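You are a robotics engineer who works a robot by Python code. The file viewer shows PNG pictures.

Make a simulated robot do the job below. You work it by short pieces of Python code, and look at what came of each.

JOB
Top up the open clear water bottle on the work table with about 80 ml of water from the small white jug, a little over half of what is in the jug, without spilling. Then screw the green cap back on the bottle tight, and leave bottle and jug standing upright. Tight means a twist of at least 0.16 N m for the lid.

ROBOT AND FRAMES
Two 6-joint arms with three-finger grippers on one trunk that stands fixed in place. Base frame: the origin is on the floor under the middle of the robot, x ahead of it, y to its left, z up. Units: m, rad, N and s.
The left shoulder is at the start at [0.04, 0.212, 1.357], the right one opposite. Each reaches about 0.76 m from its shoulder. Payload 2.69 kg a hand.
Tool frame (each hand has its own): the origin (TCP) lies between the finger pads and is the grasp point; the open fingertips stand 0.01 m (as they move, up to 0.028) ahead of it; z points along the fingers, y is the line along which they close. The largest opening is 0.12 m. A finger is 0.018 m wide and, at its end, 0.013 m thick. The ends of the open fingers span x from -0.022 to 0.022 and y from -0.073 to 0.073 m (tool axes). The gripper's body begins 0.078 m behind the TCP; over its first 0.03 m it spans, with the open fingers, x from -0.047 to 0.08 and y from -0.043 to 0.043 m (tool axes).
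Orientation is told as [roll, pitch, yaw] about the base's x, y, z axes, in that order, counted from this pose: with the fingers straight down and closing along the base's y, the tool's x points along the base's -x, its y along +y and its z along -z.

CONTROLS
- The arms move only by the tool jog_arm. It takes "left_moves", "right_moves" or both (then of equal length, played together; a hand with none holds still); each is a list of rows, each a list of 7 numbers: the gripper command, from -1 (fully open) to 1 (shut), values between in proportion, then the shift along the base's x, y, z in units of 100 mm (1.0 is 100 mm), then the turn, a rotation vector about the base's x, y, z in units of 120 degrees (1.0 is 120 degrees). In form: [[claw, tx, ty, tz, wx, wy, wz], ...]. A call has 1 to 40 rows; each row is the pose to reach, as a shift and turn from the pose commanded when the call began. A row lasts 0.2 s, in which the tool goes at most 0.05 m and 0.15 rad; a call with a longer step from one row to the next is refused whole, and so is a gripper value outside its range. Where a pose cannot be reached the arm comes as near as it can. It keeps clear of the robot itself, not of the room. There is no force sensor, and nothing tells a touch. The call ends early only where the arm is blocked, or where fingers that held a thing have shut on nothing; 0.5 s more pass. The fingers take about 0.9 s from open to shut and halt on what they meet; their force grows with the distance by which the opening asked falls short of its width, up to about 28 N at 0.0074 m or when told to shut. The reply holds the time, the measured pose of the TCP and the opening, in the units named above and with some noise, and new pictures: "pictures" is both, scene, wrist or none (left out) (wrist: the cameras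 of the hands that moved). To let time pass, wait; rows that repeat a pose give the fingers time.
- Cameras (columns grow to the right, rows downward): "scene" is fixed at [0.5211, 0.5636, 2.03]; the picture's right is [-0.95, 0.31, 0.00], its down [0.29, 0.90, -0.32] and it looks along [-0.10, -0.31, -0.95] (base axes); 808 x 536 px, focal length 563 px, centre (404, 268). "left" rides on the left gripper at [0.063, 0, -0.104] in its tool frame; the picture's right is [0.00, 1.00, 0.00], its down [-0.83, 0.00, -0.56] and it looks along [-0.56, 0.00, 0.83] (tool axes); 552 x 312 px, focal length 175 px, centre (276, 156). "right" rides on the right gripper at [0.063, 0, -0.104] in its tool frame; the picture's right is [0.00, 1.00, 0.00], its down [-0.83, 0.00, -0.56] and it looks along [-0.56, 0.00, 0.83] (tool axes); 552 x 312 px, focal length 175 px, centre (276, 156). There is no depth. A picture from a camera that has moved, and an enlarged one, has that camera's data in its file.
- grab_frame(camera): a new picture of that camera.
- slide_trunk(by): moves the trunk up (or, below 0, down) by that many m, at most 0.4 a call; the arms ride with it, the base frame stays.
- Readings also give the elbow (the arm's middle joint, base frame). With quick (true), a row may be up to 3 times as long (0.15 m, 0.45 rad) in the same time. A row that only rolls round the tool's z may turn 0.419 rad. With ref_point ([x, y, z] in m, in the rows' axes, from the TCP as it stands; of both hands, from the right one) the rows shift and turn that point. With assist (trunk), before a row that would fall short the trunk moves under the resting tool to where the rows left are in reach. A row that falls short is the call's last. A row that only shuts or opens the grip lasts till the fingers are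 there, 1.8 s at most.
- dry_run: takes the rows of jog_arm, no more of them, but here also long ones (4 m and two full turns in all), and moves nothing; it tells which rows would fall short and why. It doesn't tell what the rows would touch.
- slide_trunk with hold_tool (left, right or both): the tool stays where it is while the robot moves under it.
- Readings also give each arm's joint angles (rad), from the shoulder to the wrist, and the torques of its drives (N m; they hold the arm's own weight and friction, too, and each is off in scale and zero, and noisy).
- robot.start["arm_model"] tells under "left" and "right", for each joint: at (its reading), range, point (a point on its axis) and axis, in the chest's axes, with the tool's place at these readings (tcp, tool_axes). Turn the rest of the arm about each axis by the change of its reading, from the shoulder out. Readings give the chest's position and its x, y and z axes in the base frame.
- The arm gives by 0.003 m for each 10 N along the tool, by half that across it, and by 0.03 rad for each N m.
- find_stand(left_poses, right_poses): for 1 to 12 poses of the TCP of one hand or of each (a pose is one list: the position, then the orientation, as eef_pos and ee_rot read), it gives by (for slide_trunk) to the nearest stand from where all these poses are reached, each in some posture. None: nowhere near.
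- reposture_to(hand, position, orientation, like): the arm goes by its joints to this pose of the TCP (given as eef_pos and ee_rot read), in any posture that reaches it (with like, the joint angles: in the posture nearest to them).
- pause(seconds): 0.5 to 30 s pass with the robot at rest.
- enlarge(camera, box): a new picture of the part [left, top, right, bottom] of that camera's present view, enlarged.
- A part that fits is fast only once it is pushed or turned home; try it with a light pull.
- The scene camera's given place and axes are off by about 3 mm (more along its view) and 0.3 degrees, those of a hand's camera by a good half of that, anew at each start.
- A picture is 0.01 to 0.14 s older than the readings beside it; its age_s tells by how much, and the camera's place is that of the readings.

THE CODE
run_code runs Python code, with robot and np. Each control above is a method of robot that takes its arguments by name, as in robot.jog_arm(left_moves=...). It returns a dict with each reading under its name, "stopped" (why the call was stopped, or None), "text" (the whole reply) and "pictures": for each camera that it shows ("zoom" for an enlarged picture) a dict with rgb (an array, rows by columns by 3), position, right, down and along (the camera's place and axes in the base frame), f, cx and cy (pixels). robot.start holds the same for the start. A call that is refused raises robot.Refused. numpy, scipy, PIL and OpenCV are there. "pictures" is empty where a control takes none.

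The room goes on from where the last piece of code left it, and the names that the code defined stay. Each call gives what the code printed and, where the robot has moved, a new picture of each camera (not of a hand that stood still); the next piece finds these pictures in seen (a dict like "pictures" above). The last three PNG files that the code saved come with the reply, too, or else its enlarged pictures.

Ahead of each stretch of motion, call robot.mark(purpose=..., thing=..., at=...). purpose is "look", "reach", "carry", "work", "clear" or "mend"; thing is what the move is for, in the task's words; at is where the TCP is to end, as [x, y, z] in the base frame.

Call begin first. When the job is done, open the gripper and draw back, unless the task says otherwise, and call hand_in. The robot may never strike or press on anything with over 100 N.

Request:
begin()

```text
The code runs in /workdir/runs/start0.
time: 0.0
left_eef_pos: [0.3079, 0.4164, 1.3753]
left_ee_rot: [0.001, 0.0, 0.0]
left_gripper_width: 0.1202
left_joint angles: [0.0, 2.435, 0.0, 1.602, 2.435, -1.548, 0.019]
left_joint torques: [7.07, 6.86, 0.14, -3.14, -0.16, -0.05, -0.07]
left_elbow: [0.0674, 0.402, 1.5783]
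right_eef_pos: [0.5519, -0.2116, 1.1359]
right_ee_rot: [0.001, 0.001, 0.002]
right_gripper_width: 0.1201
right_joint angles: [1.213, 0.0, 0.0, 0.796, 0.0, -2.011, 0.0]
right_joint torques: [11.82, -0.95, -0.78, 5.3, 0.04, 0.02, 0.09]
right_elbow: [0.325, -0.2125, 1.2831]
trunk travel left (down, up): [-0.484, 0.013]
chest position: [0.001, 0.0, 1.3575]
chest axes: [[1.0, 0.0, -0.0002], [0.0, 1.0, -0.0002], [0.0002, 0.0002, 1.0]]
at 0 s; pictures: scene, right, left
```

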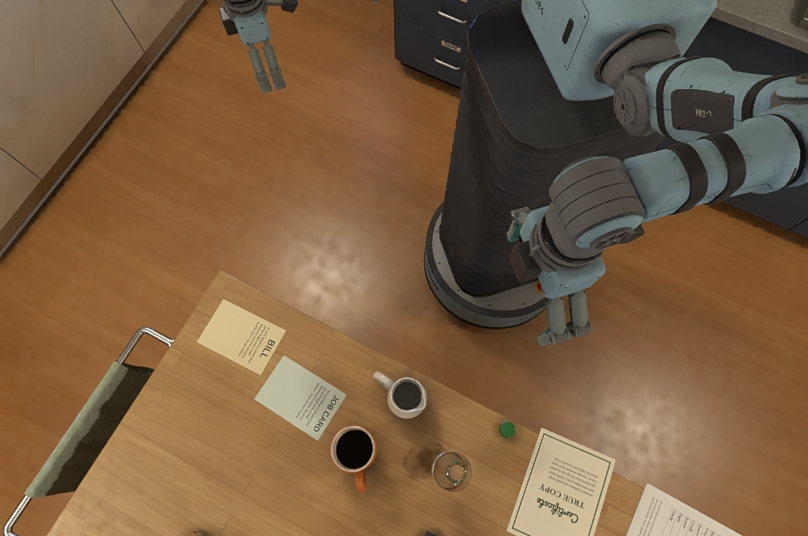

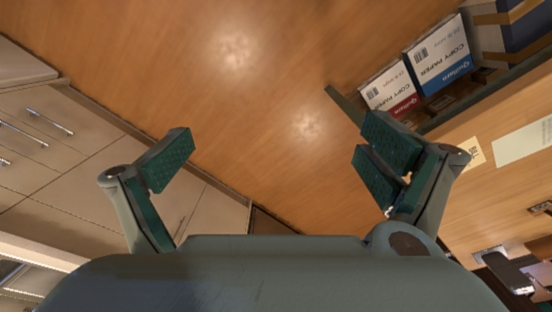

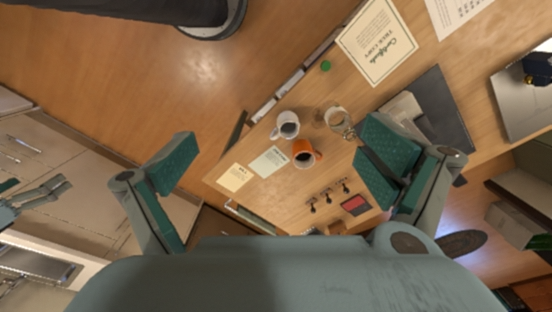

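```python
import json
print(robot.start.keys())
print(json.dumps(robot.start['arm_model'],default=lambda x: np.array(x).tolist()))
for k,p in robot.start['pictures'].items():
    print(k,{a:(np.round(b,4).tolist() if a!='rgb' else b.shape) for a,b in p.items()})
z1=robot.enlarge(camera='scene',box=[320,350,540,510])
z2=robot.enlarge(camera='left',box=[255,50,385,180])
print(z1['text']); print(z2['text'])
for z in (z1,z2):
    for k,p in z['pictures'].items():
        print(k,{a:(np.round(b,4).tolist() if a!='rgb' else b.shape) for a,b in p.items()})
```

```text
dict_keys(['stopped', 'text', 'time', 'left_eef_pos', 'left_ee_rot', 'left_gripper_width', 'left_joint angles', 'left_joint torques', 'left_elbow', 'right_eef_pos', 'right_ee_rot', 'right_gripper_width', 'right_joint angles', 'right_joint torques', 'right_elbow', 'trunk travel left (down, up)', 'chest position', 'chest axes', 'pictures', 'arm_model'])
{"left": {"at": [0.00087, 2.43561, 0.0, 1.60169, 2.43543, -1.54811, 0.0199], "range": [[-1.15192, 2.96706], [-0.40143, 2.56563], [0.0, 0.0], [0.03491, 2.51327], [-2.86234, 2.86234], [-2.00713, 2.00713], [-3.00197, 3.00197]], "point": [[0.0398, 0.1472, 0.0001], [0.0398, 0.2118, 0.0001], [0.0397, 0.2689, 0.0671], [0.0673, 0.402, 0.2233], [0.1445, 0.4184, 0.2426], [0.3068, 0.4152, 0.239], [0.3069, 0.4152, 0.184]], "axis": [[0.0, -1.0, -0.0002], [1.0, 0.0, 0.001], [0.0, 0.0, 0.0], [0.0007, 0.7611, -0.6487], [-0.9995, 0.02, 0.0225], [-0.02, -0.9998, -0.0001], [-0.0001, -0.0001, 1.0]], "slides": [false, false, false, false, false, false, false], "tcp": [0.3069, 0.4152, 0.0186], "tool_axes": [[-1.0, 0.0001, -0.0001], [0.0001, 1.0, 0.0001], [0.0001, 0.0001, -1.0]]}, "right": {"at": [1.21283, 0.0, 0.0, 0.79657, 0.00017, -2.0101, 0.0], "range": [[-1.15192, 2.96706], [-0.40143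, 2.56563], [0.0, 0.0], [0.03491, 2.51327], [-2.86234, 2.86234], [-2.00713, 2.00713], [-3.00197, 3.00197]], "point": [[0.0398, -0.1476, 0.0001], [0.0398, -0.2123, 0.0001], [0.1221, -0.2123, -0.0307], [0.324, -0.2123, -0.0766], [0.405, -0.2123, -0.0692], [0.552, -0.2123, -0.0002], [0.552, -0.2123, -0.0552]], "axis": [[0.0, -1.0, -0.0002], [-0.3502, 0.0001, -0.9367], [0.0, 0.0, 0.0], [-0.0001, -1.0, -0.0001], [0.9052, -0.0001, 0.4249], [0.0, -1.0, -0.0002], [-0.0004, 0.0002, -1.0]], "slides": [false, false, false, false, false, false, false], "tcp": [0.552, -0.2122, -0.2206], "tool_axes": [[-1.0, 0.0001, 0.0004], [0.0001, 1.0, 0.0002], [-0.0004, 0.0002, -1.0]]}}
scene {'position': [0.5211, 0.5636, 2.03], 'right': [-0.9522, 0.3055, 0.0], 'down': [0.2892, 0.9014, -0.3223], 'along': [-0.0984, -0.3069, -0.9466], 'f': 563.3, 'cx': 404.0, 'cy': 268.0, 'age_s': 0.113, 'rgb': (536, 808, 3)}
right {'position': [0.4898, -0.2127, 1.2412], 'right': [-0.004, 1.0, 0.0004], 'down': [0.8317, 0.0032, 0.5552], 'along': [0.5552, 0.0025, -0.8317], 'f': 175.3, 'cx': 276.0, 'cy': 156.0, 'age_s': 0.117, 'rgb': (312, 552, 3)}
left {'position': [0.245, 0.4151, 1.4794], 'right': [0.0041, 1.0, -0.001], 'down': [0.8312, -0.0028, 0.556], 'along': [0.556, -0.003, -0.8312], 'f': 175.3, 'cx': 276.0, 'cy': 156.0, 'age_s': 0.125, 'rgb': (312, 552, 3)}
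3.35 times; it has an f, cx and cy of its own
2.40 times; it has an f, cx and cy of its own
zoom {'position': [0.5211, 0.5636, 2.03], 'right': [-0.9522, 0.3055, 0.0], 'down': [0.2892, 0.9014, -0.3223], 'along': [-0.0984, -0.3069, -0.9466], 'f': 1887.0, 'cx': 316.9, 'cy': -274.7, 'age_s': 0.113, 'rgb': (536, 808, 3)}
zoom {'position': [0.245, 0.4151, 1.4794], 'right': [0.0041, 1.0, -0.001], 'down': [0.8312, -0.0028, 0.556], 'along': [0.556, -0.003, -0.8312], 'f': 420.7, 'cx': 170.4, 'cy': 254.4, 'age_s': 0.125, 'rgb': (312, 552, 3)}
at 0 s; pictures: 002_zoom.png, 003_zoom.png
```

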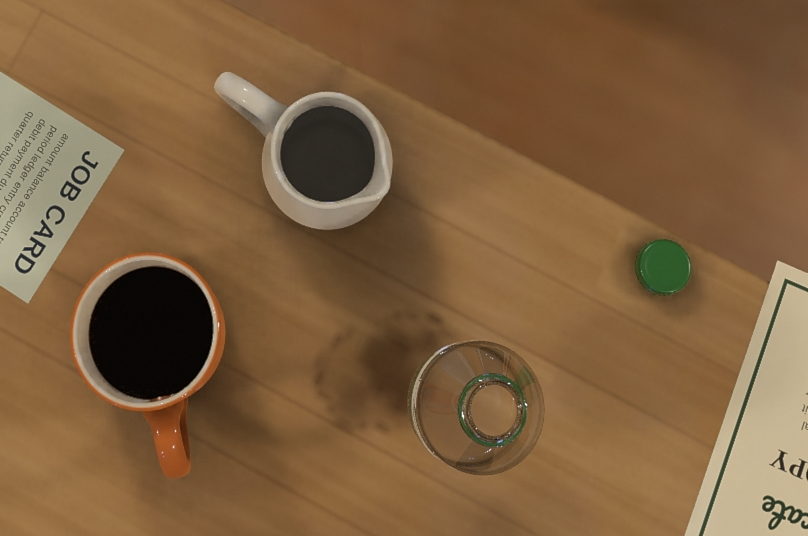

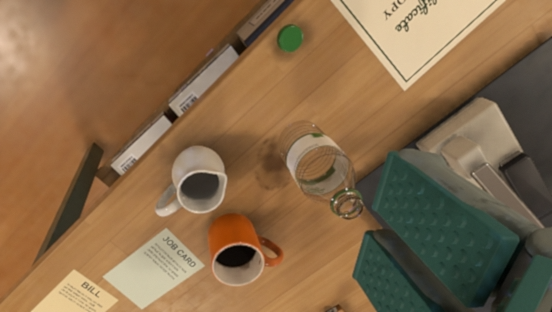

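```python
from PIL import Image
import cv2
def zoom(cam,box,name=None,scale=1):
    z=robot.enlarge(camera=cam,box=box)['pictures']['zoom']
    if name:
        im=Image.fromarray(z['rgb'])
        if scale!=1: im=im.resize((im.width*scale,im.height*scale),Image.BICUBIC)
        im.save(name+'.png')
    return z
def ray(p,u,v):
    d=np.array(p['along'])+np.array(p['right'])*(u-p['cx'])/p['f']+np.array(p['down'])*(v-p['cy'])/p['f']
    return np.array(p['position']),d/np.linalg.norm(d)
def atz(p,u,v,z):
    o,d=ray(p,u,v); return o+d*(z-o[2])/d[2]
def proj(p,X):
    X=np.asarray(X,float)-np.array(p['position'])
    a=X@np.array(p['along'])
    return np.stack([p['cx']+p['f']*(X@np.array(p['right']))/a,p['cy']+p['f']*(X@np.array(p['down']))/a],-1)
def tri(*obs):
    A=np.zeros((3,3));b=np.zeros(3)
    for p,u,v in obs:
        o,d=ray(p,u,v);M=np.eye(3)-np.outer(d,d);A+=M;b+=M@o
    X=np.linalg.solve(A,b)
    return X,[np.round(proj(p,X)-[u,v],1).tolist() for p,u,v in obs]
S0=robot.start['pictures']['scene'];L0=robot.start['pictures']['left']
Lb=zoom('left',[292,96,384,148],'Lb',2)
Lj=zoom('left',[242,100,334,152],'Lj',2)
Lc=zoom('left',[282,40,374,92],'Lc',2)
```

```text
at 0 s; pictures: Lb.png, Lj.png, Lc.png
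```

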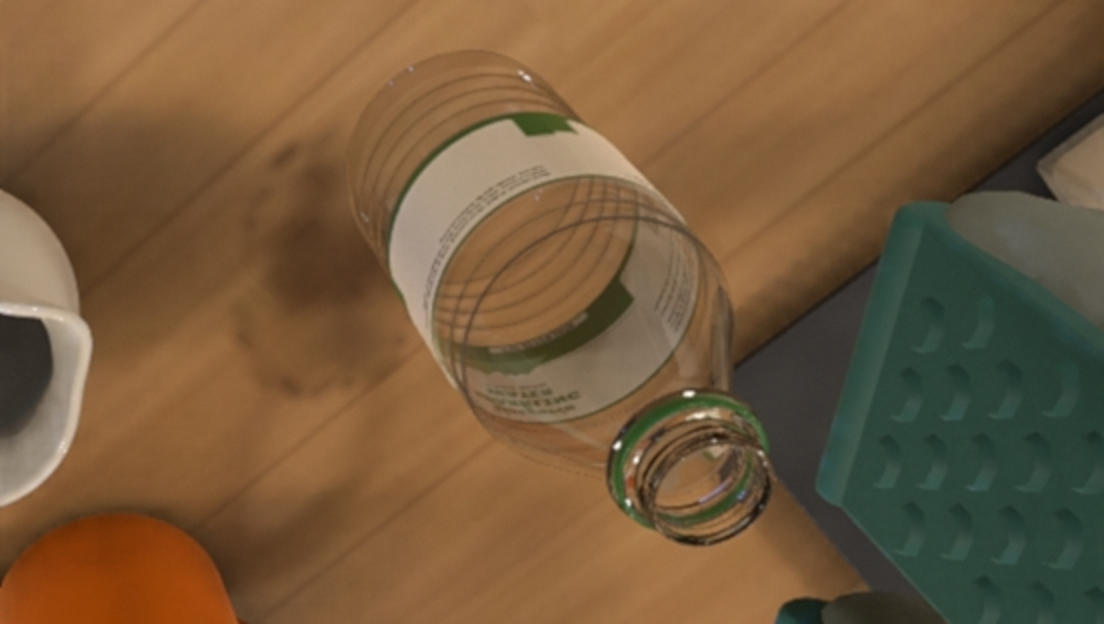

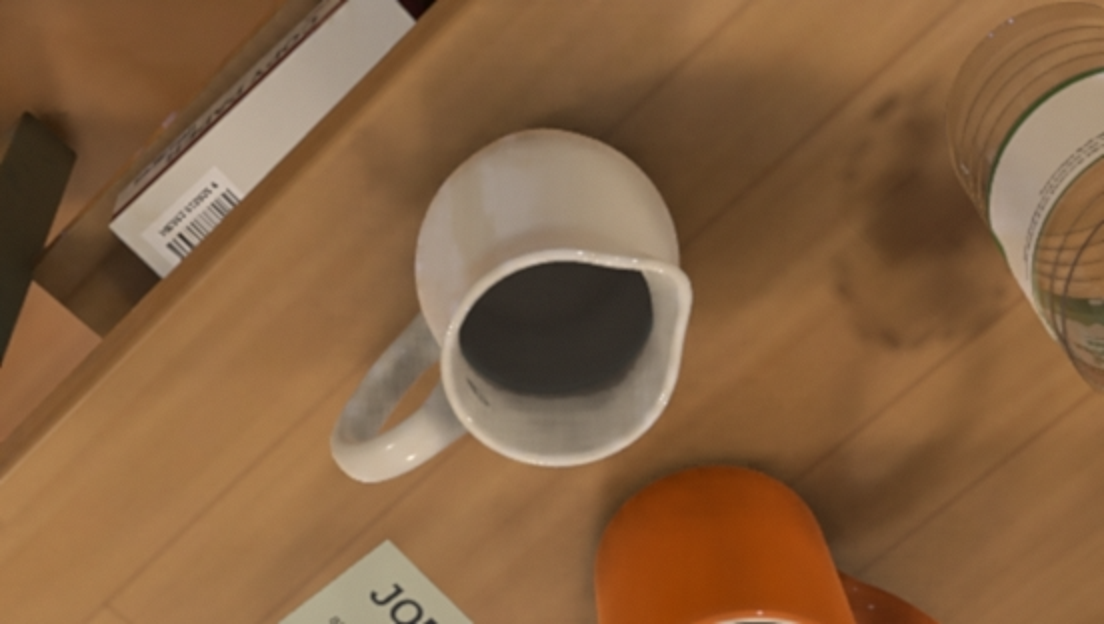

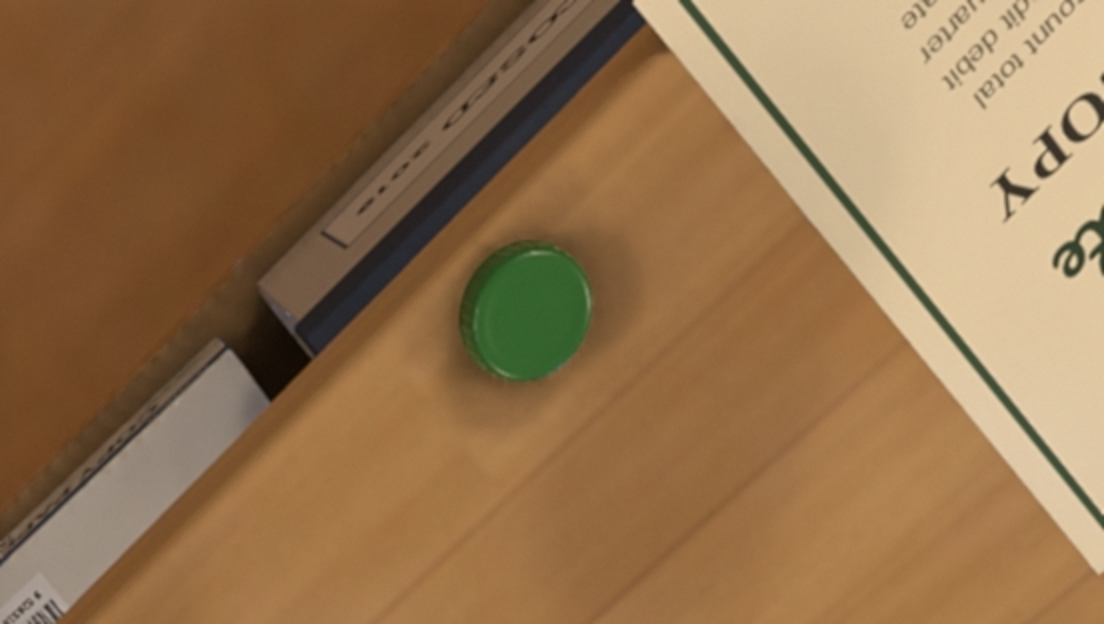

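```python
Sb=zoom('scene',[385,425,519,514],'Sb')
Sj=zoom('scene',[335,350,469,439],'Sj')
Sc=zoom('scene',[440,385,574,474],'Sc')
```

```text
at 0 s; pictures: Sb.png, Sj.png, Sc.png
```

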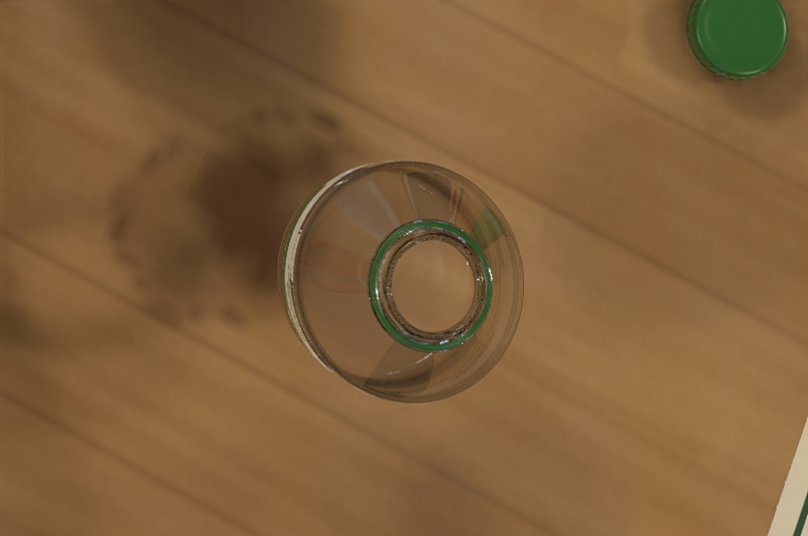

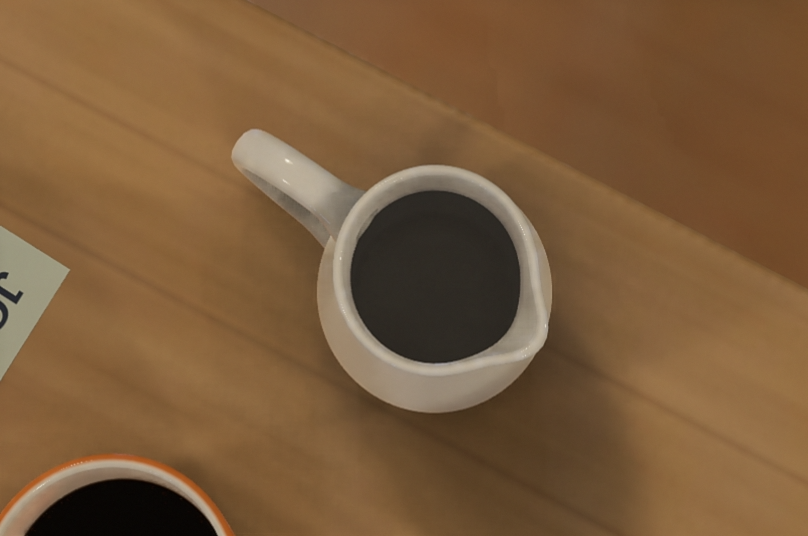

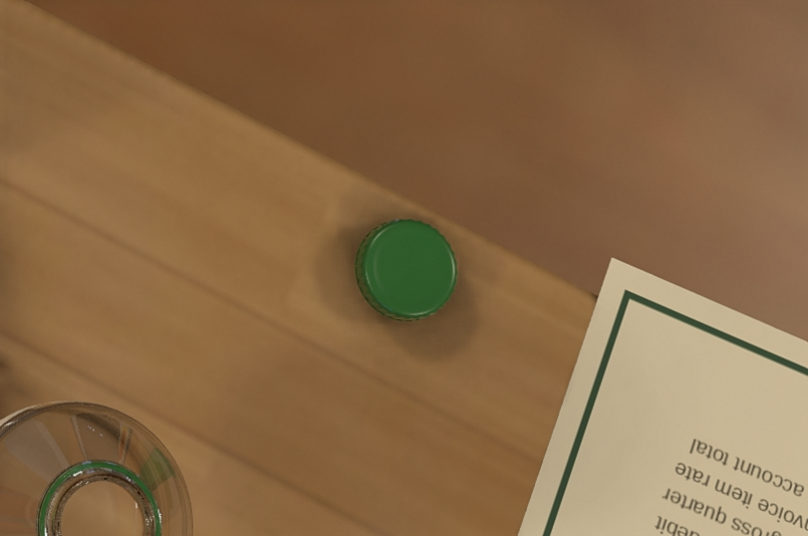

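```python
np.set_printoptions(precision=4,suppress=True)
print('cap top',tri((Sc,410,269),(Lc,531/2,314/2)))
print('mouth',tri((Sb,434,287),(Lb,710/2,491/2)))
print('spout tip',tri((Sj,540,349),(Lj,688/2,275/2)))
print('handle tip',tri((Sj,241,141),(Lj,345/2,468/2)))
print('card corner',tri((Sj,70,269),(Lj,388/2,540/2)))
print('cert corner',tri((Sc,612,258),(Lc,634/2,4/2)))
print('jug rim ctr',tri((Sj,436,270),(Lj,560/2,360/2)))
Sa=zoom('scene',[180,255,380,387],'Sa')
La=zoom('left',[190,130,305,195],'La',2)
Ld=zoom('left',[300,0,552,142],'Ld',2)
```

```text
cap top (array([0.3127, 0.5699, 0.8845]), [[-9.9, -6.0], [6.4, -4.9]])
mouth (array([0.4492, 0.6051, 1.0866]), [[-9.0, -6.6], [6.6, -3.2]])
spout tip (array([0.459 , 0.4876, 0.9756]), [[-5.5, -6.2], [4.6, -1.8]])
handle tip (array([0.5266, 0.3974, 0.954 ]), [[-2.9, -4.7], [3.0, -0.8]])
card corner (array([0.5936, 0.4086, 0.879 ]), [[-3.4, -5.6], [3.2, -0.9]])
cert corner (array([0.2467, 0.5871, 0.8733]), [[-11.4, -5.1], [7.0, -6.8]])
jug rim ctr (array([0.4818, 0.4557, 0.9778]), [[-5.2, -6.8], [4.7, -1.6]])
at 0 s; pictures: Sa.png, La.png, Ld.png
```

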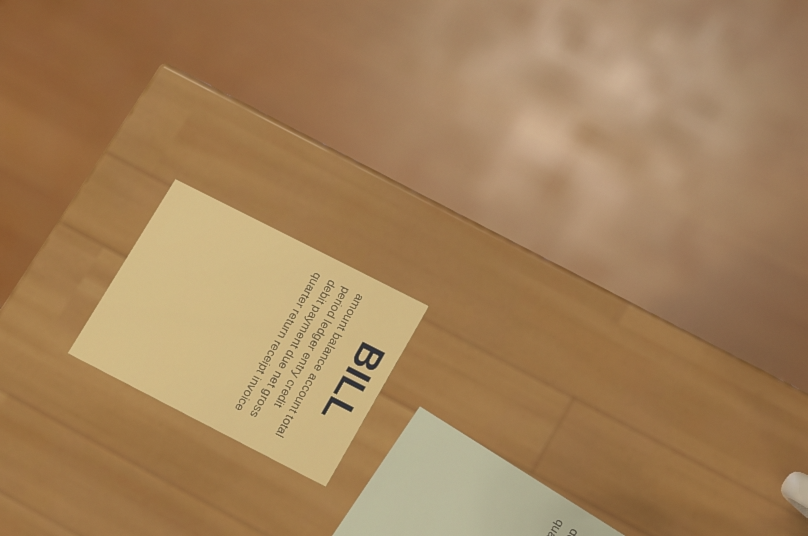

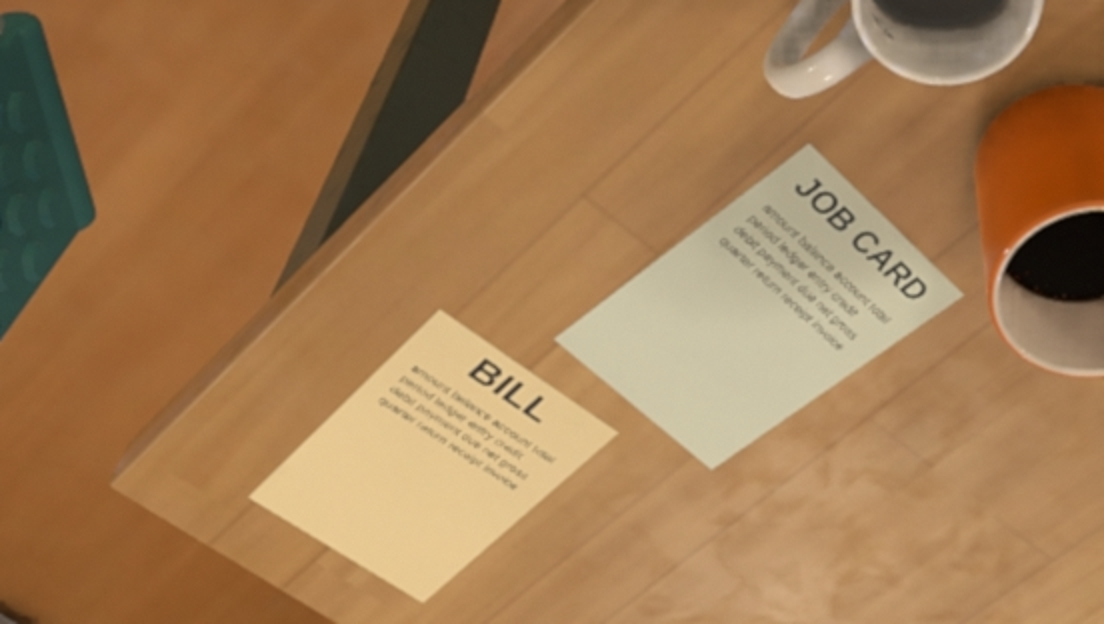

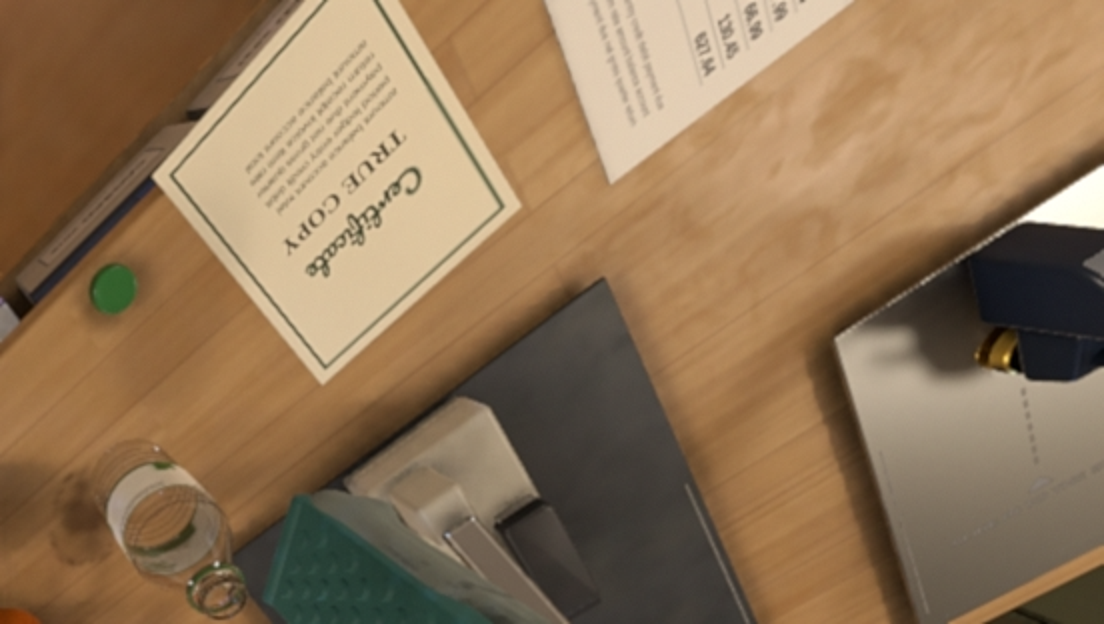

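```python
from scipy.spatial.transform import Rotation as Rot
from scipy.optimize import least_squares
AM=robot.start['arm_model']
R0=np.diag([-1.,1,-1])
def rpy2R(rpy): return Rot.from_euler('xyz',rpy).as_matrix()@R0
def R2rpy(R): return Rot.from_matrix(R@R0.T).as_euler('xyz')
def rv(v): return Rot.from_rotvec(np.asarray(v,float)).as_matrix()
def fk(h,q,cz=1.3575,pts=False):
    m=AM[h];R=np.eye(3);t=np.zeros(3);P=[]
    for i in range(7):
        p=np.array(m['point'][i]);a=np.array(m['axis'][i])
        P.append(R@p+t+[0.001,0,cz])
        if i==2: continue
        Ri=rv(a/np.linalg.norm(a)*(q[i]-m['at'][i]))
        t=t+R@(p-Ri@p);R=R@Ri
    T=R@np.array(m['tcp'])+t+[0.001,0,cz];RT=R@np.array(m['tool_axes']).T
    return (T,RT,P) if pts else (T,RT)
IDX=[0,1,3,4,5,6]
def ik(h,p,R,q0,cz):
    rg=np.array(AM[h]['range'])[IDX]
    def f(x):
        q=np.zeros(7);q[IDX]=x;T,RT=fk(h,q,cz)
        return np.r_[T-p,0.2*Rot.from_matrix(RT@R.T).as_rotvec()]
    x0=np.clip(np.array(q0)[IDX],rg[:,0]+1e-3,rg[:,1]-1e-3)
    s=least_squares(f,x0,bounds=(rg[:,0],rg[:,1]),max_nfev=60)
    q=np.zeros(7);q[IDX]=s.x
    return q,np.linalg.norm(s.fun)
def ikall(h,p,R,cz,n=14,seed=0):
    rs=np.random.RandomState(seed);rg=np.array(AM[h]['range']);out=[]
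    for i in range(n):
        q,e=ik(h,p,R,rs.uniform(rg[:,0],rg[:,1]+1e-9),cz)
        if e<1e-3 and not any(np.abs(q-o).max()<0.05 for o in out): out.append(q)
    return out
def side(az,pitch=0,roll=0):
    a=np.radians(az);b=np.radians(pitch)
    z=np.array([np.cos(a)*np.cos(b),np.sin(a)*np.cos(b),-np.sin(b)])
    x=np.array([np.cos(a)*np.sin(b),np.sin(a)*np.sin(b),np.cos(b)])
    R=np.stack([x,np.cross(z,x),z],1)
    return rv(z*np.radians(roll))@R
print(fk('left',robot.start['left_joint angles']))
import time
t=time.time()
for az,pt in [(0,0),(0,15),(100,0),(100,20),(100,40)]:
    for cz in (1.3575,1.2,1.05):
        print(az,pt,cz,[np.round(q,2).tolist() for q in ikall('left',np.array([0.482,0.456,0.92]),side(az,pt),cz,n=10)])
print(time.time()-t)
g=robot.grab_frame(camera='left');print(g.keys(),g['text'],g['pictures']['left']['position'])
print(robot.start['left_eef_pos'],robot.start['left_joint angles'],robot.start['left_ee_rot'])
```

```text
(array([0.3079, 0.4153, 1.3757]), array([[-1.    ,  0.0012, -0.0009],
       [ 0.0012,  1.    , -0.0001],
       [ 0.0009, -0.0001, -1.    ]]))
0 0 1.3575 []
0 0 1.2 [[-0.16, 0.79, 0.0, 1.48, 0.51, 0.24, -2.85], [-0.16, 0.79, 0.0, 1.48, -2.63, -0.24, 0.29]]
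0 0 1.05 []
0 15 1.3575 [[0.09, 0.55, 0.0, 0.87, -0.44, 0.44, -2.22], [0.09, 0.55, 0.0, 0.87, 2.7, -0.43, 0.93]]
0 15 1.2 [[-0.2, 0.95, 0.0, 1.66, -2.76, 0.14, 0.57], [-0.2, 0.95, 0.0, 1.66, 0.39, -0.13, -2.57]]
0 15 1.05 []
100 0 1.3575 []
100 0 1.2 []
100 0 1.05 [[0.87, 0.06, 0.0, 0.96, 1.57, 1.71, 1.3], [0.87, 0.06, 0.0, 0.97, -1.57, -1.7, -1.84]]
100 20 1.3575 []
100 20 1.2 [[0.86, 0.08, 0.0, 0.67, 1.98, 1.66, 1.64], [0.86, 0.08, 0.0, 0.67, -1.16, -1.66, -1.5]]
100 20 1.05 [[0.96, 0.1, 0.0, 1.11, 1.89, 1.84, 1.13], [0.96, 0.1, 0.0, 1.11, -1.25, -1.84, -2.01]]
100 40 1.3575 []
100 40 1.2 [[0.84, 0.17, 0.0, 0.97, 2.36, 1.79, 1.42], [0.84, 0.17, 0.0, 0.98, -0.78, -1.79, -1.72]]
100 40 1.05 []
2.9733569622039795
dict_keys(['stopped', 'text', 'taken', 'pictures']) taken [0.245  0.4151 1.4794]
[0.3079, 0.4164, 1.3753] [0.0, 2.435, 0.0, 1.602, 2.435, -1.548, 0.019] [0.001, 0.0, 0.0]
at 0 s; pictures: none, as the robot has not moved
```

```python
Sh=zoom('scene',[170,0,330,106],'Sh')
Sl=zoom('scene',[440,190,690,356],'Sl')
Lr=zoom('left',[0,160,124,230],'Lr',2)
```

```text
at 0 s; pictures: Sh.png, Sl.png, Lr.png
```

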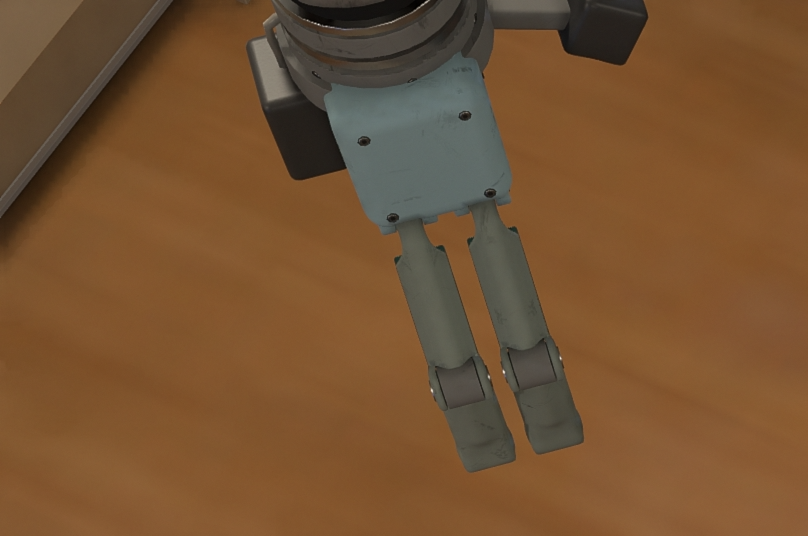

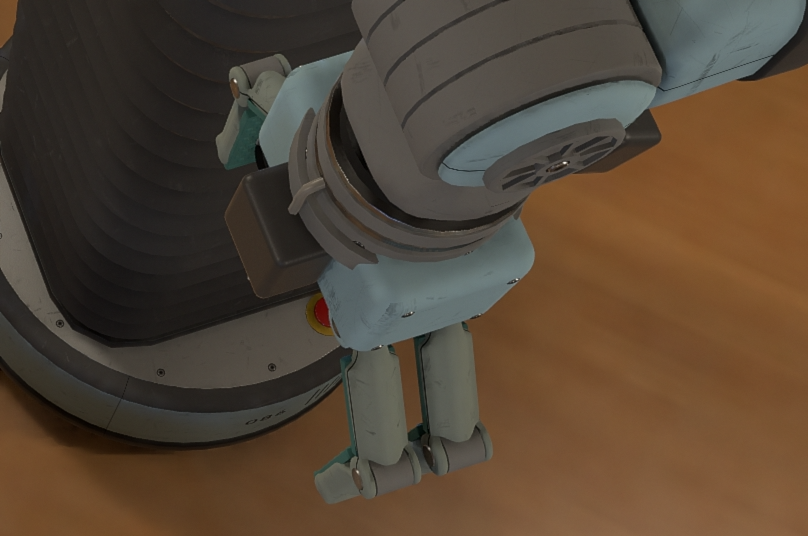

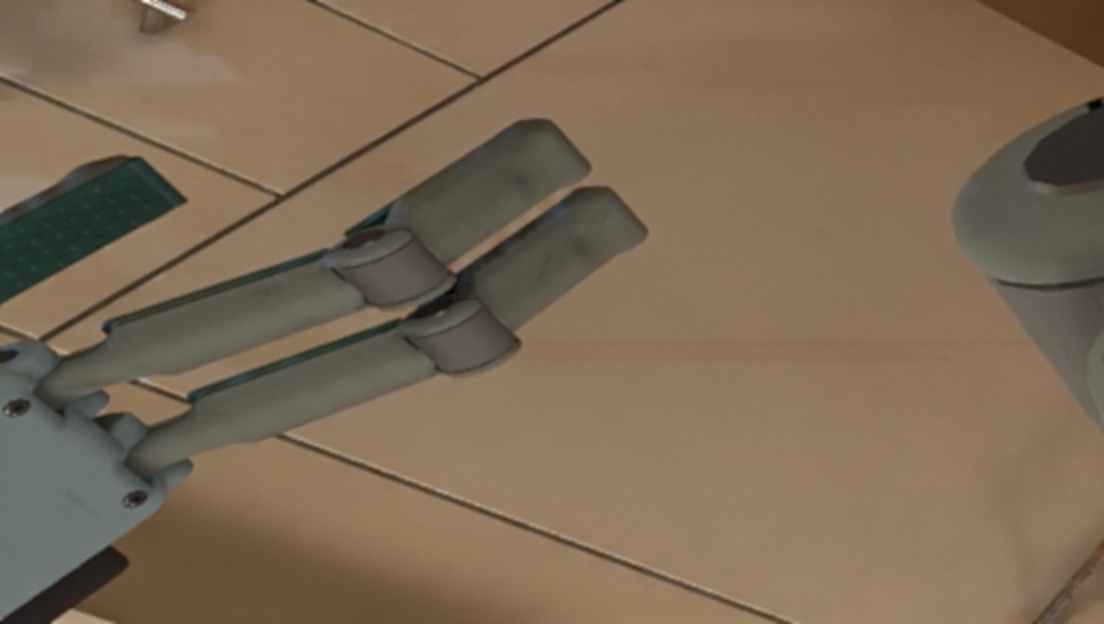

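```python
ZT=0.875
J=np.array([0.482,0.456,ZT]);B=np.array([0.449,0.605,ZT]);saz=np.radians(126)
s=np.array([np.cos(saz),np.sin(saz),0]);ez=np.array([0,0,1.])
lip0=J+0.039*s+0.10*ez
def pourpose(pg,Rg,th,lip,dyaw=0):
    Rj=rv(ez*np.radians(dyaw))@rv(np.cross(ez,s)*np.radians(th))
    return lip+Rj@(pg-lip0),Rj@Rg
for pitch in (12,20):
  Rg=side(0,pitch);pg=J+0.04*ez-0.01*Rg[:,2]
  for cz in (1.3575,1.28,1.2,1.12):
    for dy in (0,20):
      print('pitch',pitch,'cz',cz,'dyaw',dy)
      poses=[(pg-0.09*Rg[:,2],Rg),(pg,Rg),(pg+0.06*ez,Rg)]+[pourpose(pg,Rg,th,B+0.222*ez-0.006*s,dy) for th in (25,50,80)]
      q=np.array([-0.2,0.95,0,1.66,0.39,-0.3,-2.57])
      for p,R in poses:
        sol=ikall('left',p,R,cz,n=6)
        print('    ',np.round(p,3),[np.round(x[IDX],2).tolist() for x in sorted(sol,key=lambda x:x[5])])
```

```text
9] [[0.13, 0.8, 0.78, -0.1, 0.76, -1.92]]
     [0.485 0.542 1.085] [[0.25, 0.69, 0.62, 0.08, 0.98, -1.8]]
     [0.483 0.545 1.12 ] [[0.31, 0.6, 0.6, -2.77, -1.09, 1.51], [0.31, 0.6, 0.6, 0.37, 1.09, -1.63]]
pitch 12 cz 1.3575 dyaw 20
     [0.384 0.456 0.936] [[-0.34, 0.66, 1.24, 0.18, 0.44, -2.65]]
     [0.472 0.456 0.917] [[0.09, 0.53, 0.8, -0.3, 0.53, -2.37]]
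     [0.472 0.456 0.977] [[-0.09, 0.66, 1.23, 2.83, -0.25, 0.95], [-0.09, 0.66, 1.23, -0.31, 0.25, -2.19]]
     [0.493 0.563 1.059] [[0.06, 0.72, 1.08, -2.4, -0.36, 0.37], [0.06, 0.71, 1.08, 0.74, 0.36, -2.77]]
     [0.503 0.557 1.085] [[0.21, 0.6, 0.85, -2.54, -0.69, 0.74], [0.21, 0.6, 0.85, 0.6, 0.69, -2.4]]
     [0.5   0.558 1.12 ] [[0.42, 0.49, 0.57, -2.49, -1.04, 1.07], [0.42, 0.49, 0.57, 0.65, 1.04, -2.07]]
pitch 12 cz 1.28 dyaw 0
     [0.384 0.456 0.936] [[-0.57, 0.93, 1.64, -2.06, -0.32, -0.16], [-0.56, 0.93, 1.63, 1.08, 0.32, 2.98]]
     [0.472 0.456 0.917] [[-0.12, 0.7, 1.33, 2.83, -0.19, 1.01], [-0.12, 0.7, 1.32, -0.31, 0.19, -2.14]]
     [0.472 0.456 0.977] [[-0.22, 0.88, 1.58, -1.09, -0.01, -1.18], [-0.22, 0.87, 1.58, 2.13, 0.01, 1.89]]
     [0.478 0.551 1.059] [[-0.11, 1.03, 1.21, -2.86, -0.48, 1.12], [-0.11, 1.03, 1.21, 0.27, 0.49, -2.01]]
     [0.485 0.542 1.085] [[-0.0, 0.89, 1.15, -2.69, -0.64, 1.19], [-0.0, 0.89, 1.15, 0.45, 0.64, -1.95]]
     [0.483 0.545 1.12 ] [[0.09, 0.76, 1.16, -2.39, -0.76, 1.25], [0.09, 0.76, 1.16, 0.75, 0.76, -1.89]]
pitch 12 cz 1.28 dyaw 20
     [0.384 0.456 0.936] [[-0.57, 0.93, 1.64, -2.06, -0.32, -0.16], [-0.56, 0.93, 1.63, 1.08, 0.32, 2.98]]
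     [0.472 0.456 0.917] [[-0.12, 0.7, 1.33, 2.83, -0.19, 1.01], [-0.12, 0.7, 1.32, -0.31, 0.19, -2.14]]
     [0.472 0.456 0.977] [[-0.22, 0.88, 1.58, -1.09, -0.01, -1.18], [-0.22, 0.87, 1.58, 2.13, 0.01, 1.89]]
     [0.493 0.563 1.059] [[-0.07, 0.92, 1.43, -1.43, -0.3, -0.42], [-0.07, 0.92, 1.43, 1.71, 0.3, 2.72]]
     [0.503 0.557 1.085] [[0.07, 0.76, 1.29, -1.97, -0.49, 0.29], [0.07, 0.76, 1.29, 1.17, 0.49, -2.85]]
     [0.5   0.558 1.12 ] [[0.23, 0.61, 1.15, -2.08, -0.76, 0.67], [0.23, 0.61, 1.15, 1.06, 0.76, -2.47]]
pitch 12 cz 1.2 dyaw 0
     [0.384 0.456 0.936] []
     [0.472 0.456 0.917] [[-0.25, 0.95, 1.65, -0.53, -0.07, -1.67], [-0.25, 0.95, 1.65, 2.62, 0.07, 1.46]]
     [0.472 0.456 0.977] [[-0.37, 1.23, 1.83, -0.66, -0.25, -1.27], [-0.37, 1.23, 1.83, 2.49, 0.26, 1.87]]
     [0.478 0.551 1.059] [[-0.43, 1.43, 1.45, -1.98, -0.52, 0.64], [-0.42, 1.43, 1.45, 1.16, 0.52, -2.5]]
     [0.485 0.542 1.085] [[-0.16, 1.16, 1.44, -2.12, -0.53, 0.87], [-0.16, 1.15, 1.44, 1.02, 0.53, -2.27]]
     [0.483 0.545 1.12 ] [[-0.0, 0.97, 1.47, -1.92, -0.64, 0.93], [-0.0, 0.97, 1.46, 1.22, 0.64, -2.21]]
pitch 12 cz 1.2 dyaw 20
     [0.384 0.456 0.936] []
     [0.472 0.456 0.917] [[-0.25, 0.95, 1.65, -0.53, -0.07, -1.67], [-0.25, 0.95, 1.65, 2.62, 0.07, 1.46]]
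     [0.472 0.456 0.977] [[-0.37, 1.23, 1.83, -0.66, -0.25, -1.27], [-0.37, 1.23, 1.83, 2.49, 0.26, 1.87]]
     [0.493 0.563 1.059] [[-0.19, 1.21, 1.65, -0.84, -0.45, -0.73], [-0.19, 1.21, 1.65, 2.3, 0.45, 2.41]]
     [0.503 0.557 1.085] [[0.01, 0.96, 1.56, -1.32, -0.49, -0.21], [0.01, 0.96, 1.56, 1.82, 0.49, 2.93]]
     [0.5   0.558 1.12 ] [[0.2, 0.76, 1.45, -1.63, -0.67, 0.27], [0.2, 0.76, 1.45, 1.51, 0.67, -2.87]]
pitch 12 cz 1.12 dyaw 0
     [0.384 0.456 0.936] []
     [0.472 0.456 0.917] [[-0.47, 1.4, 1.88, -0.8, -0.36, -0.98], [-0.47, 1.4, 1.88, 2.34, 0.37, 2.16]]
     [0.472 0.456 0.977] []
     [0.478 0.551 1.059] []
     [0.485 0.542 1.085] []
     [0.483 0.545 1.12 ] [[-0.06, 1.23, 1.65, -1.45, -0.67, 0.67], [-0.06, 1.23, 1.65, 1.69, 0.67, -2.48]]
pitch 12 cz 1.12 dyaw 20
     [0.384 0.456 0.936] []
     [0.472 0.456 0.917] [[-0.47, 1.4, 1.88, -0.8, -0.36, -0.98], [-0.47, 1.4, 1.88, 2.34, 0.37, 2.16]]
     [0.472 0.456 0.977] []
     [0.493 0.563 1.059] []
     [0.503 0.557 1.085] [[-0.0, 1.21, 1.72, -0.86, -0.58, -0.46], [-0.0, 1.2, 1.72, 2.28, 0.58, 2.68], [-0.73, 1.94, 1.72, 2.4, 1.21, -2.87]]
     [0.5   0.558 1.12 ] [[0.25, 0.9, 1.64, -1.2, -0.66, -0.09]]
pitch 20 cz 1.3575 dyaw 0
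     [0.388 0.456 0.949] [[-0.41, 0.78, 1.46, -2.86, -0.17, 0.5], [-0.41, 0.77, 1.45, 0.26, 0.17, -2.62]]
     [0.473 0.456 0.918] [[0.02, 0.58, 1.02, 2.43, -0.31, 1.24], [0.02, 0.58, 1.02, -0.71, 0.31, -1.9]]
     [0.473 0.456 0.978] [[-0.11, 0.72, 1.36, 1.73, -0.16, 2.11], [-0.11, 0.72, 1.36, -1.4, 0.16, -1.03]]
     [0.478 0.552 1.06 ] [[0.07, 0.88, 0.9, -0.27, 0.65, -1.7]]
     [0.485 0.543 1.086] [[0.2, 0.77, 0.7, -0.05, 0.91, -1.65]]
     [0.483 0.546 1.12 ] [[0.33, 0.65, 0.53, 0.2, 1.13, -1.48]]
pitch 20 cz 1.3575 dyaw 20
     [0.388 0.456 0.949] [[-0.41, 0.78, 1.46, -2.86, -0.17, 0.5], [-0.41, 0.77, 1.45, 0.26, 0.17, -2.62]]
     [0.473 0.456 0.918] [[0.02, 0.58, 1.02, 2.43, -0.31, 1.24], [0.02, 0.58, 1.02, -0.71, 0.31, -1.9]]
     [0.473 0.456 0.978] [[-0.11, 0.72, 1.36, 1.73, -0.16, 2.11], [-0.11, 0.72, 1.36, -1.4, 0.16, -1.03]]
     [0.493 0.564 1.06 ] [[0.0, 0.8, 1.2, -2.3, -0.18, 0.35], [0.0, 0.8, 1.2, 0.84, 0.18, -2.79]]
     [0.502 0.558 1.086] [[0.13, 0.69, 0.99, -2.57, -0.53, 0.83], [0.13, 0.68, 0.99, 0.57, 0.53, -2.31]]
     [0.499 0.559 1.12 ] [[0.32, 0.56, 0.71, -2.55, -0.92, 1.14], [0.32, 0.56, 0.71, 0.59, 0.92, -2.0]]
pitch 20 cz 1.28 dyaw 0
     [0.388 0.456 0.949] [[-0.66, 1.13, 1.78, -1.32, -0.29, -0.72], [-0.66, 1.12, 1.78, 1.82, 0.29, 2.41]]
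     [0.473 0.456 0.918] [[-0.13, 0.77, 1.44, 1.41, -0.15, 2.48], [-0.13, 0.77, 1.44, -1.73, 0.15, -0.66]]
     [0.473 0.456 0.978] [[-0.22, 0.95, 1.66, 0.58, -0.2, -2.76], [-0.22, 0.96, 1.66, -2.56, 0.2, 0.38]]
     [0.478 0.552 1.06 ] [[-0.15, 1.13, 1.25, 0.07, 0.42, -1.74]]
     [0.485 0.543 1.086] [[-0.03, 0.98, 1.16, -2.85, -0.61, 1.41], [-0.03, 0.98, 1.16, 0.29, 0.61, -1.73]]
     [0.483 0.546 1.12 ] [[0.07, 0.83, 1.12, -2.57, -0.77, 1.47], [0.07, 0.83, 1.12, 0.57, 0.77, -1.67]]
pitch 20 cz 1.28 dyaw 20
     [0.388 0.456 0.949] [[-0.66, 1.13, 1.78, -1.32, -0.29, -0.72], [-0.66, 1.12, 1.78, 1.82, 0.29, 2.41]]
     [0.473 0.456 0.918] [[-0.13, 0.77, 1.44, 1.41, -0.15, 2.48], [-0.13, 0.77, 1.44, -1.73, 0.15, -0.66]]
     [0.473 0.456 0.978] [[-0.22, 0.95, 1.66, 0.58, -0.2, -2.76], [-0.22, 0.96, 1.66, -2.56, 0.2, 0.38]]
     [0.493 0.564 1.06 ] [[-0.12, 1.04, 1.49, -0.9, -0.22, -0.82], [-0.12, 1.04, 1.49, 2.24, 0.22, 2.32]]
     [0.502 0.558 1.086] [[-0.0, 0.87, 1.36, -1.88, -0.37, 0.3], [-0.0, 0.87, 1.36, 1.26, 0.37, -2.84]]
     [0.499 0.559 1.12 ] [[0.16, 0.71, 1.21, -2.12, -0.67, 0.78], [0.16, 0.7, 1.21, 1.02, 0.67, -2.36]]
pitch 20 cz 1.2 dyaw 0
     [0.388 0.456 0.949] []
     [0.473 0.456 0.918] [[-0.24, 1.03, 1.72, 0.42, -0.22, -2.52], [-0.24, 1.03, 1.72, -2.73, 0.22, 0.62]]
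     [0.473 0.456 0.978] [[-0.4, 1.38, 1.87, -0.17, -0.3, -1.6]]
     [0.478 0.552 1.06 ] []
     [0.485 0.543 1.086] [[-0.24, 1.29, 1.42, -2.22, -0.53, 1.09], [-0.24, 1.29, 1.42, 0.91, 0.53, -2.05]]
     [0.483 0.546 1.12 ] [[-0.05, 1.06, 1.41, -2.11, -0.63, 1.19], [-0.05, 1.06, 1.41, 1.03, 0.63, -1.95]]
pitch 20 cz 1.2 dyaw 20
     [0.388 0.456 0.949] []
     [0.473 0.456 0.918] [[-0.24, 1.03, 1.72, 0.42, -0.22, -2.52], [-0.24, 1.03, 1.72, -2.73, 0.22, 0.62]]
     [0.473 0.456 0.978] [[-0.4, 1.38, 1.87, -0.17, -0.3, -1.6]]
     [0.493 0.564 1.06 ] [[-0.34, 1.44, 1.68, -0.69, -0.45, -0.62], [-0.33, 1.44, 1.68, 2.46, 0.45, 2.52]]
     [0.502 0.558 1.086] [[-0.08, 1.12, 1.6, -1.17, -0.42, -0.19], [-0.08, 1.12, 1.6, 1.97, 0.42, 2.95]]
     [0.499 0.559 1.12 ] [[0.11, 0.88, 1.49, -1.61, -0.59, 0.37], [0.11, 0.88, 1.49, 1.53, 0.59, -2.77]]
pitch 20 cz 1.12 dyaw 0
     [0.388 0.456 0.949] []
     [0.473 0.456 0.918] []
     [0.473 0.456 0.978] []
     [0.478 0.552 1.06 ] []
     [0.485 0.543 1.086] []
     [0.483 0.546 1.12 ] [[-0.21, 1.41, 1.59, -1.57, -0.72, 0.96], [-0.21, 1.4, 1.59, 1.57, 0.72, -2.18]]
pitch 20 cz 1.12 dyaw 20
     [0.388 0.456 0.949] []
     [0.473 0.456 0.918] []
     [0.473 0.456 0.978] []
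     [0.493 0.564 1.06 ] []
     [0.502 0.558 1.086] []
     [0.499 0.559 1.12 ] [[0.14, 1.06, 1.66, -1.14, -0.6, 0.04]]
at 0 s; pictures: none, as the robot has not moved
```

```python
Rg=side(0,12)
ppre=np.array([0.365,0.452,0.965])
qpre,e=ik('left',ppre,Rg,[-0.34,0.66,0,1.24,0.18,0.44,-2.65],1.3575);print(qpre,e)
qs=np.array(robot.start['left_joint angles'])
for t in np.linspace(0,1,11):
    T,RT,P=fk('left',qs+(qpre-qs)*t,pts=True);print(round(t,1),T,RT[:,2],RT[:,0],P[5],P[3])
print('table edge',[atz(Sc,*uv,ZT) for uv in [(20,0),(595,295)]],atz(Sa,163,66,ZT))
print('mug',atz(z1['pictures']['zoom'],146,330,0.97))
for pp,RR in [(np.array([0.385,0.452,0.965]),side(0,12)),(np.array([0.38,0.452,0.96]),side(-4,10)),(np.array([0.38,0.456,0.95]),side(-2,10))]:
    print(ik('left',pp,RR,qpre,1.3575))
```

```text
[-0.5003  0.7605  0.      1.4546  0.5567  0.3833 -2.9259] 4.848793679016489e-12
0.0 [0.3079 0.4153 1.3757] [-0.0009 -0.0001 -1.    ] [-1.      0.0012  0.0009] [0.308  0.4153 1.5961] [0.0685 0.4021 1.5807]
0.1 [0.3518 0.4587 1.3298] [ 0.155   0.0174 -0.9878] [-0.9468  0.288  -0.1435] [0.3175 0.4549 1.5475] [0.0779 0.4367 1.5442]
0.2 [0.3891 0.4966 1.2823] [ 0.3034  0.0369 -0.9521] [-0.7992  0.554  -0.2332] [0.3222 0.4884 1.4921] [0.0832 0.4649 1.5022]
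0.3 [0.4182 0.5275 1.2339] [ 0.4406  0.0574 -0.8959] [-0.5851  0.7752 -0.2381] [0.3211 0.5148 1.4313] [0.0837 0.486  1.4561]
0.4 [0.438  0.5501 1.1857] [ 0.5638  0.0766 -0.8224] [-0.3406  0.9287 -0.147 ] [0.3137 0.5332 1.3669] [0.0792 0.4995 1.4077]
0.5 [0.4479 0.5629 1.1387] [ 0.6715  0.0915 -0.7353] [-0.1025  0.9943  0.0301] [0.2999 0.5427 1.3007] [0.0696 0.5049 1.3584]
0.6 [0.448  0.5648 1.0941] [ 0.7634  0.0986 -0.6383] [0.0973 0.9594 0.2647] [0.2797 0.543  1.2348] [0.0551 0.5021 1.3102]
0.7 [0.4387 0.5548 1.0532] [ 0.8397  0.0948 -0.5347] [0.2361 0.8229 0.5167] [0.2536 0.5339 1.171 ] [0.0364 0.4912 1.2647]
0.8 [0.4209 0.5326 1.0171] [ 0.9008  0.0776 -0.4273] [0.3009 0.598  0.7428] [0.2223 0.5155 1.1112] [0.014  0.4725 1.2232]
0.9 [0.3959 0.498  0.9873] [ 0.947   0.0458 -0.318 ] [0.2889 0.3116 0.9052] [0.1872 0.4879 1.0573] [-0.0107  0.4465  1.1873]
1.0 [0.365 0.452 0.965] [ 0.9781 -0.     -0.2079] [0.2079 0.     0.9781] [0.1494 0.452  1.0107] [-0.0368  0.414   1.1579]
table edge [array([0.4018, 0.4515, 0.875 ]), array([0.254 , 0.5988, 0.875 ])] [0.7813 0.0743 0.875 ]
mug [0.6024 0.5175 0.97  ]
(array([-0.4227,  0.7386,  0.    ,  1.419 ,  0.44  ,  0.341 , -2.8318]), np.float64(1.3894980335007588e-12))
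(array([-0.3923,  0.7299,  0.    ,  1.3038,  0.1995,  0.4838, -2.618 ]), np.float64(2.7139140238272355e-10))
(array([-0.367 ,  0.6964,  0.    ,  1.2605,  0.2059,  0.4894, -2.645 ]), np.float64(5.01288432602374e-13))
at 0 s; pictures: none, as the robot has not moved
```

```python
HP=np.array([[x,y,z] for x in(-.022,.022) for y in(-.08,.08) for z in(.015,-.03)]+[[x,y,z] for x in(-.05,.085) for y in(-.045,.045) for z in(-.078,-.13)])
for pp,az,pt in [([0.36,0.39,1.03],-5,5),([0.37,0.39,1.02],-8,5),([0.37,0.38,1.03],-10,8),([0.38,0.38,1.04],-10,3),([0.36,0.36,1.02],-5,5),([0.35,0.38,1.0],-8,6),([0.35,0.36,1.0],-8,6)]:
    qe,e=ik('left',np.array(pp),side(az,pt),qpre,1.3575)
    dm=9;dj=9;dev=0
    a=np.array(robot.start['left_eef_pos']);b=np.array(pp);u=(b-a)/np.linalg.norm(b-a)
    for t in np.linspace(0,1,41):
        T,RT=fk('left',qs+(qe-qs)*t);X=T+HP@RT.T
        dm=min(dm,np.hypot(np.linalg.norm(X[:,:2]-B[:2],axis=1),np.maximum(X[:,2]-1.09,0)).min())
        dj=min(dj,np.hypot(np.maximum(np.linalg.norm(X[:,:2]-J[:2],axis=1)-0.04,0),np.maximum(X[:,2]-0.98,0)).min())
        dev=max(dev,np.linalg.norm(np.cross(T-a,u)))
    print(pp,az,pt,qe,round(e,4),'bottle',round(dm,3),'jug',round(dj,3),'dev',round(dev,3),fk('left',qe,pts=True)[2][3])
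```

```text
[0.36, 0.39, 1.03] -5 5 [-0.602   0.8033  0.      1.6741  0.6248  0.4734 -3.002 ] 0.0157 bottle 0.054 jug 0.044 dev 0.155 [-0.0516  0.4228  1.1741]
[0.37, 0.39, 1.02] -8 5 [-0.5737  0.7919  0.      1.6745  0.5939  0.4197 -3.002 ] 0.002 bottle 0.052 jug 0.04 dev 0.151 [-0.0477  0.4205  1.1696]
[0.37, 0.38, 1.03] -10 8 [-0.6052  0.8609  0.      1.7416  0.6386  0.3641 -3.002 ] 0.0064 bottle 0.067 jug 0.033 dev 0.143 [-0.0451  0.4342  1.1847]
[0.38, 0.38, 1.04] -10 3 [-0.5612  0.8178  0.      1.7193  0.6064  0.4115 -3.002 ] 0.0018 bottle 0.061 jug 0.026 dev 0.146 [-0.0424  0.4258  1.1731]
[0.36, 0.36, 1.02] -5 5 [-0.574   0.6902  0.      1.7107  0.5138  0.4086 -3.002 ] 0.0163 bottle 0.07 jug 0.035 dev 0.163 [-0.0587  0.3985  1.1527]
[0.35, 0.38, 1.0] -8 6 [-0.6114  0.7325  0.      1.6658  0.5319  0.4408 -3.002 ] 0.0007 bottle 0.058 jug 0.052 dev 0.164 [-0.0616  0.4079  1.1632]
[0.35, 0.36, 1.0] -8 6 [-0.6032  0.6797  0.      1.7015  0.4792  0.4047 -3.002 ] 0.0035 bottle 0.07 jug 0.041 dev 0.167 [-0.0657  0.3961  1.1541]
at 0 s; pictures: none, as the robot has not moved
```

```python
for pp,az,pt,rl in [([0.34,0.36,1.02],-20,6,0),([0.33,0.36,1.02],-20,6,10),([0.33,0.37,1.02],-22,8,5),([0.32,0.37,1.02],-22,8,15),([0.32,0.36,1.01],-24,8,0),([0.31,0.37,1.0],-24,8,0),([0.33,0.35,1.03],-25,8,0)]:
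    qe,e=ik('left',np.array(pp),side(az,pt,rl),qpre,1.3575)
    dm=9;dj=9;dev=0
    a=np.array(robot.start['left_eef_pos']);b=np.array(pp);u=(b-a)/np.linalg.norm(b-a)
    for t in np.linspace(0,1,41):
        T,RT=fk('left',qs+(qe-qs)*t);X=T+HP@RT.T
        dm=min(dm,np.hypot(np.linalg.norm(X[:,:2]-B[:2],axis=1),np.maximum(X[:,2]-1.09,0)).min())
        dj=min(dj,np.hypot(np.maximum(np.linalg.norm(X[:,:2]-J[:2],axis=1)-0.04,0),np.maximum(X[:,2]-0.98,0)).min())
        dev=max(dev,np.linalg.norm(np.cross(T-a,u)))
    print(pp,az,pt,rl,qe,round(e,4),'bottle',round(dm,3),'jug',round(dj,3),'dev',round(dev,3),fk('left',qe,pts=True)[2][3])
```

```text
[0.34, 0.36, 1.02] -20 6 0 [-0.6679  0.8669  0.      1.6883  0.3169  0.5336 -2.7397] 0.0 bottle 0.045 jug 0.041 dev 0.193 [-0.055   0.4354  1.1915]
[0.33, 0.36, 1.02] -20 6 10 [-0.709   0.8792  0.      1.7008  0.3684  0.5577 -2.9647] 0.0 bottle 0.044 jug 0.046 dev 0.192 [-0.0599  0.4377  1.1976]
[0.33, 0.37, 1.02] -22 8 5 [-0.7219  0.9456  0.      1.6749  0.3564  0.576  -2.8196] 0.0 bottle 0.036 jug 0.049 dev 0.195 [-0.0518  0.4496  1.2105]
[0.32, 0.37, 1.02] -22 8 15 [-0.7492  0.9502  0.      1.6671  0.3651  0.6138 -3.002 ] 0.0028 bottle 0.03 jug 0.053 dev 0.199 [-0.055   0.4504  1.2139]
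[0.32, 0.36, 1.01] -24 8 0 [-0.7139  0.9015  0.      1.649   0.2333  0.6081 -2.662 ] 0.0 bottle 0.034 jug 0.052 dev 0.211 [-0.0574  0.4418  1.202 ]
[0.31, 0.37, 1.0] -24 8 0 [-0.7129  0.8856  0.      1.5789  0.1957  0.6757 -2.6349] 0.0 bottle 0.022 jug 0.063 dev 0.223 [-0.0596  0.4389  1.1991]
[0.33, 0.35, 1.03] -25 8 0 [-0.7393  0.9697  0.      1.7437  0.3472  0.5476 -2.7328] 0.0 bottle 0.055 jug 0.039 dev 0.194 [-0.0505  0.4536  1.2164]
at 0 s; pictures: none, as the robot has not moved
```

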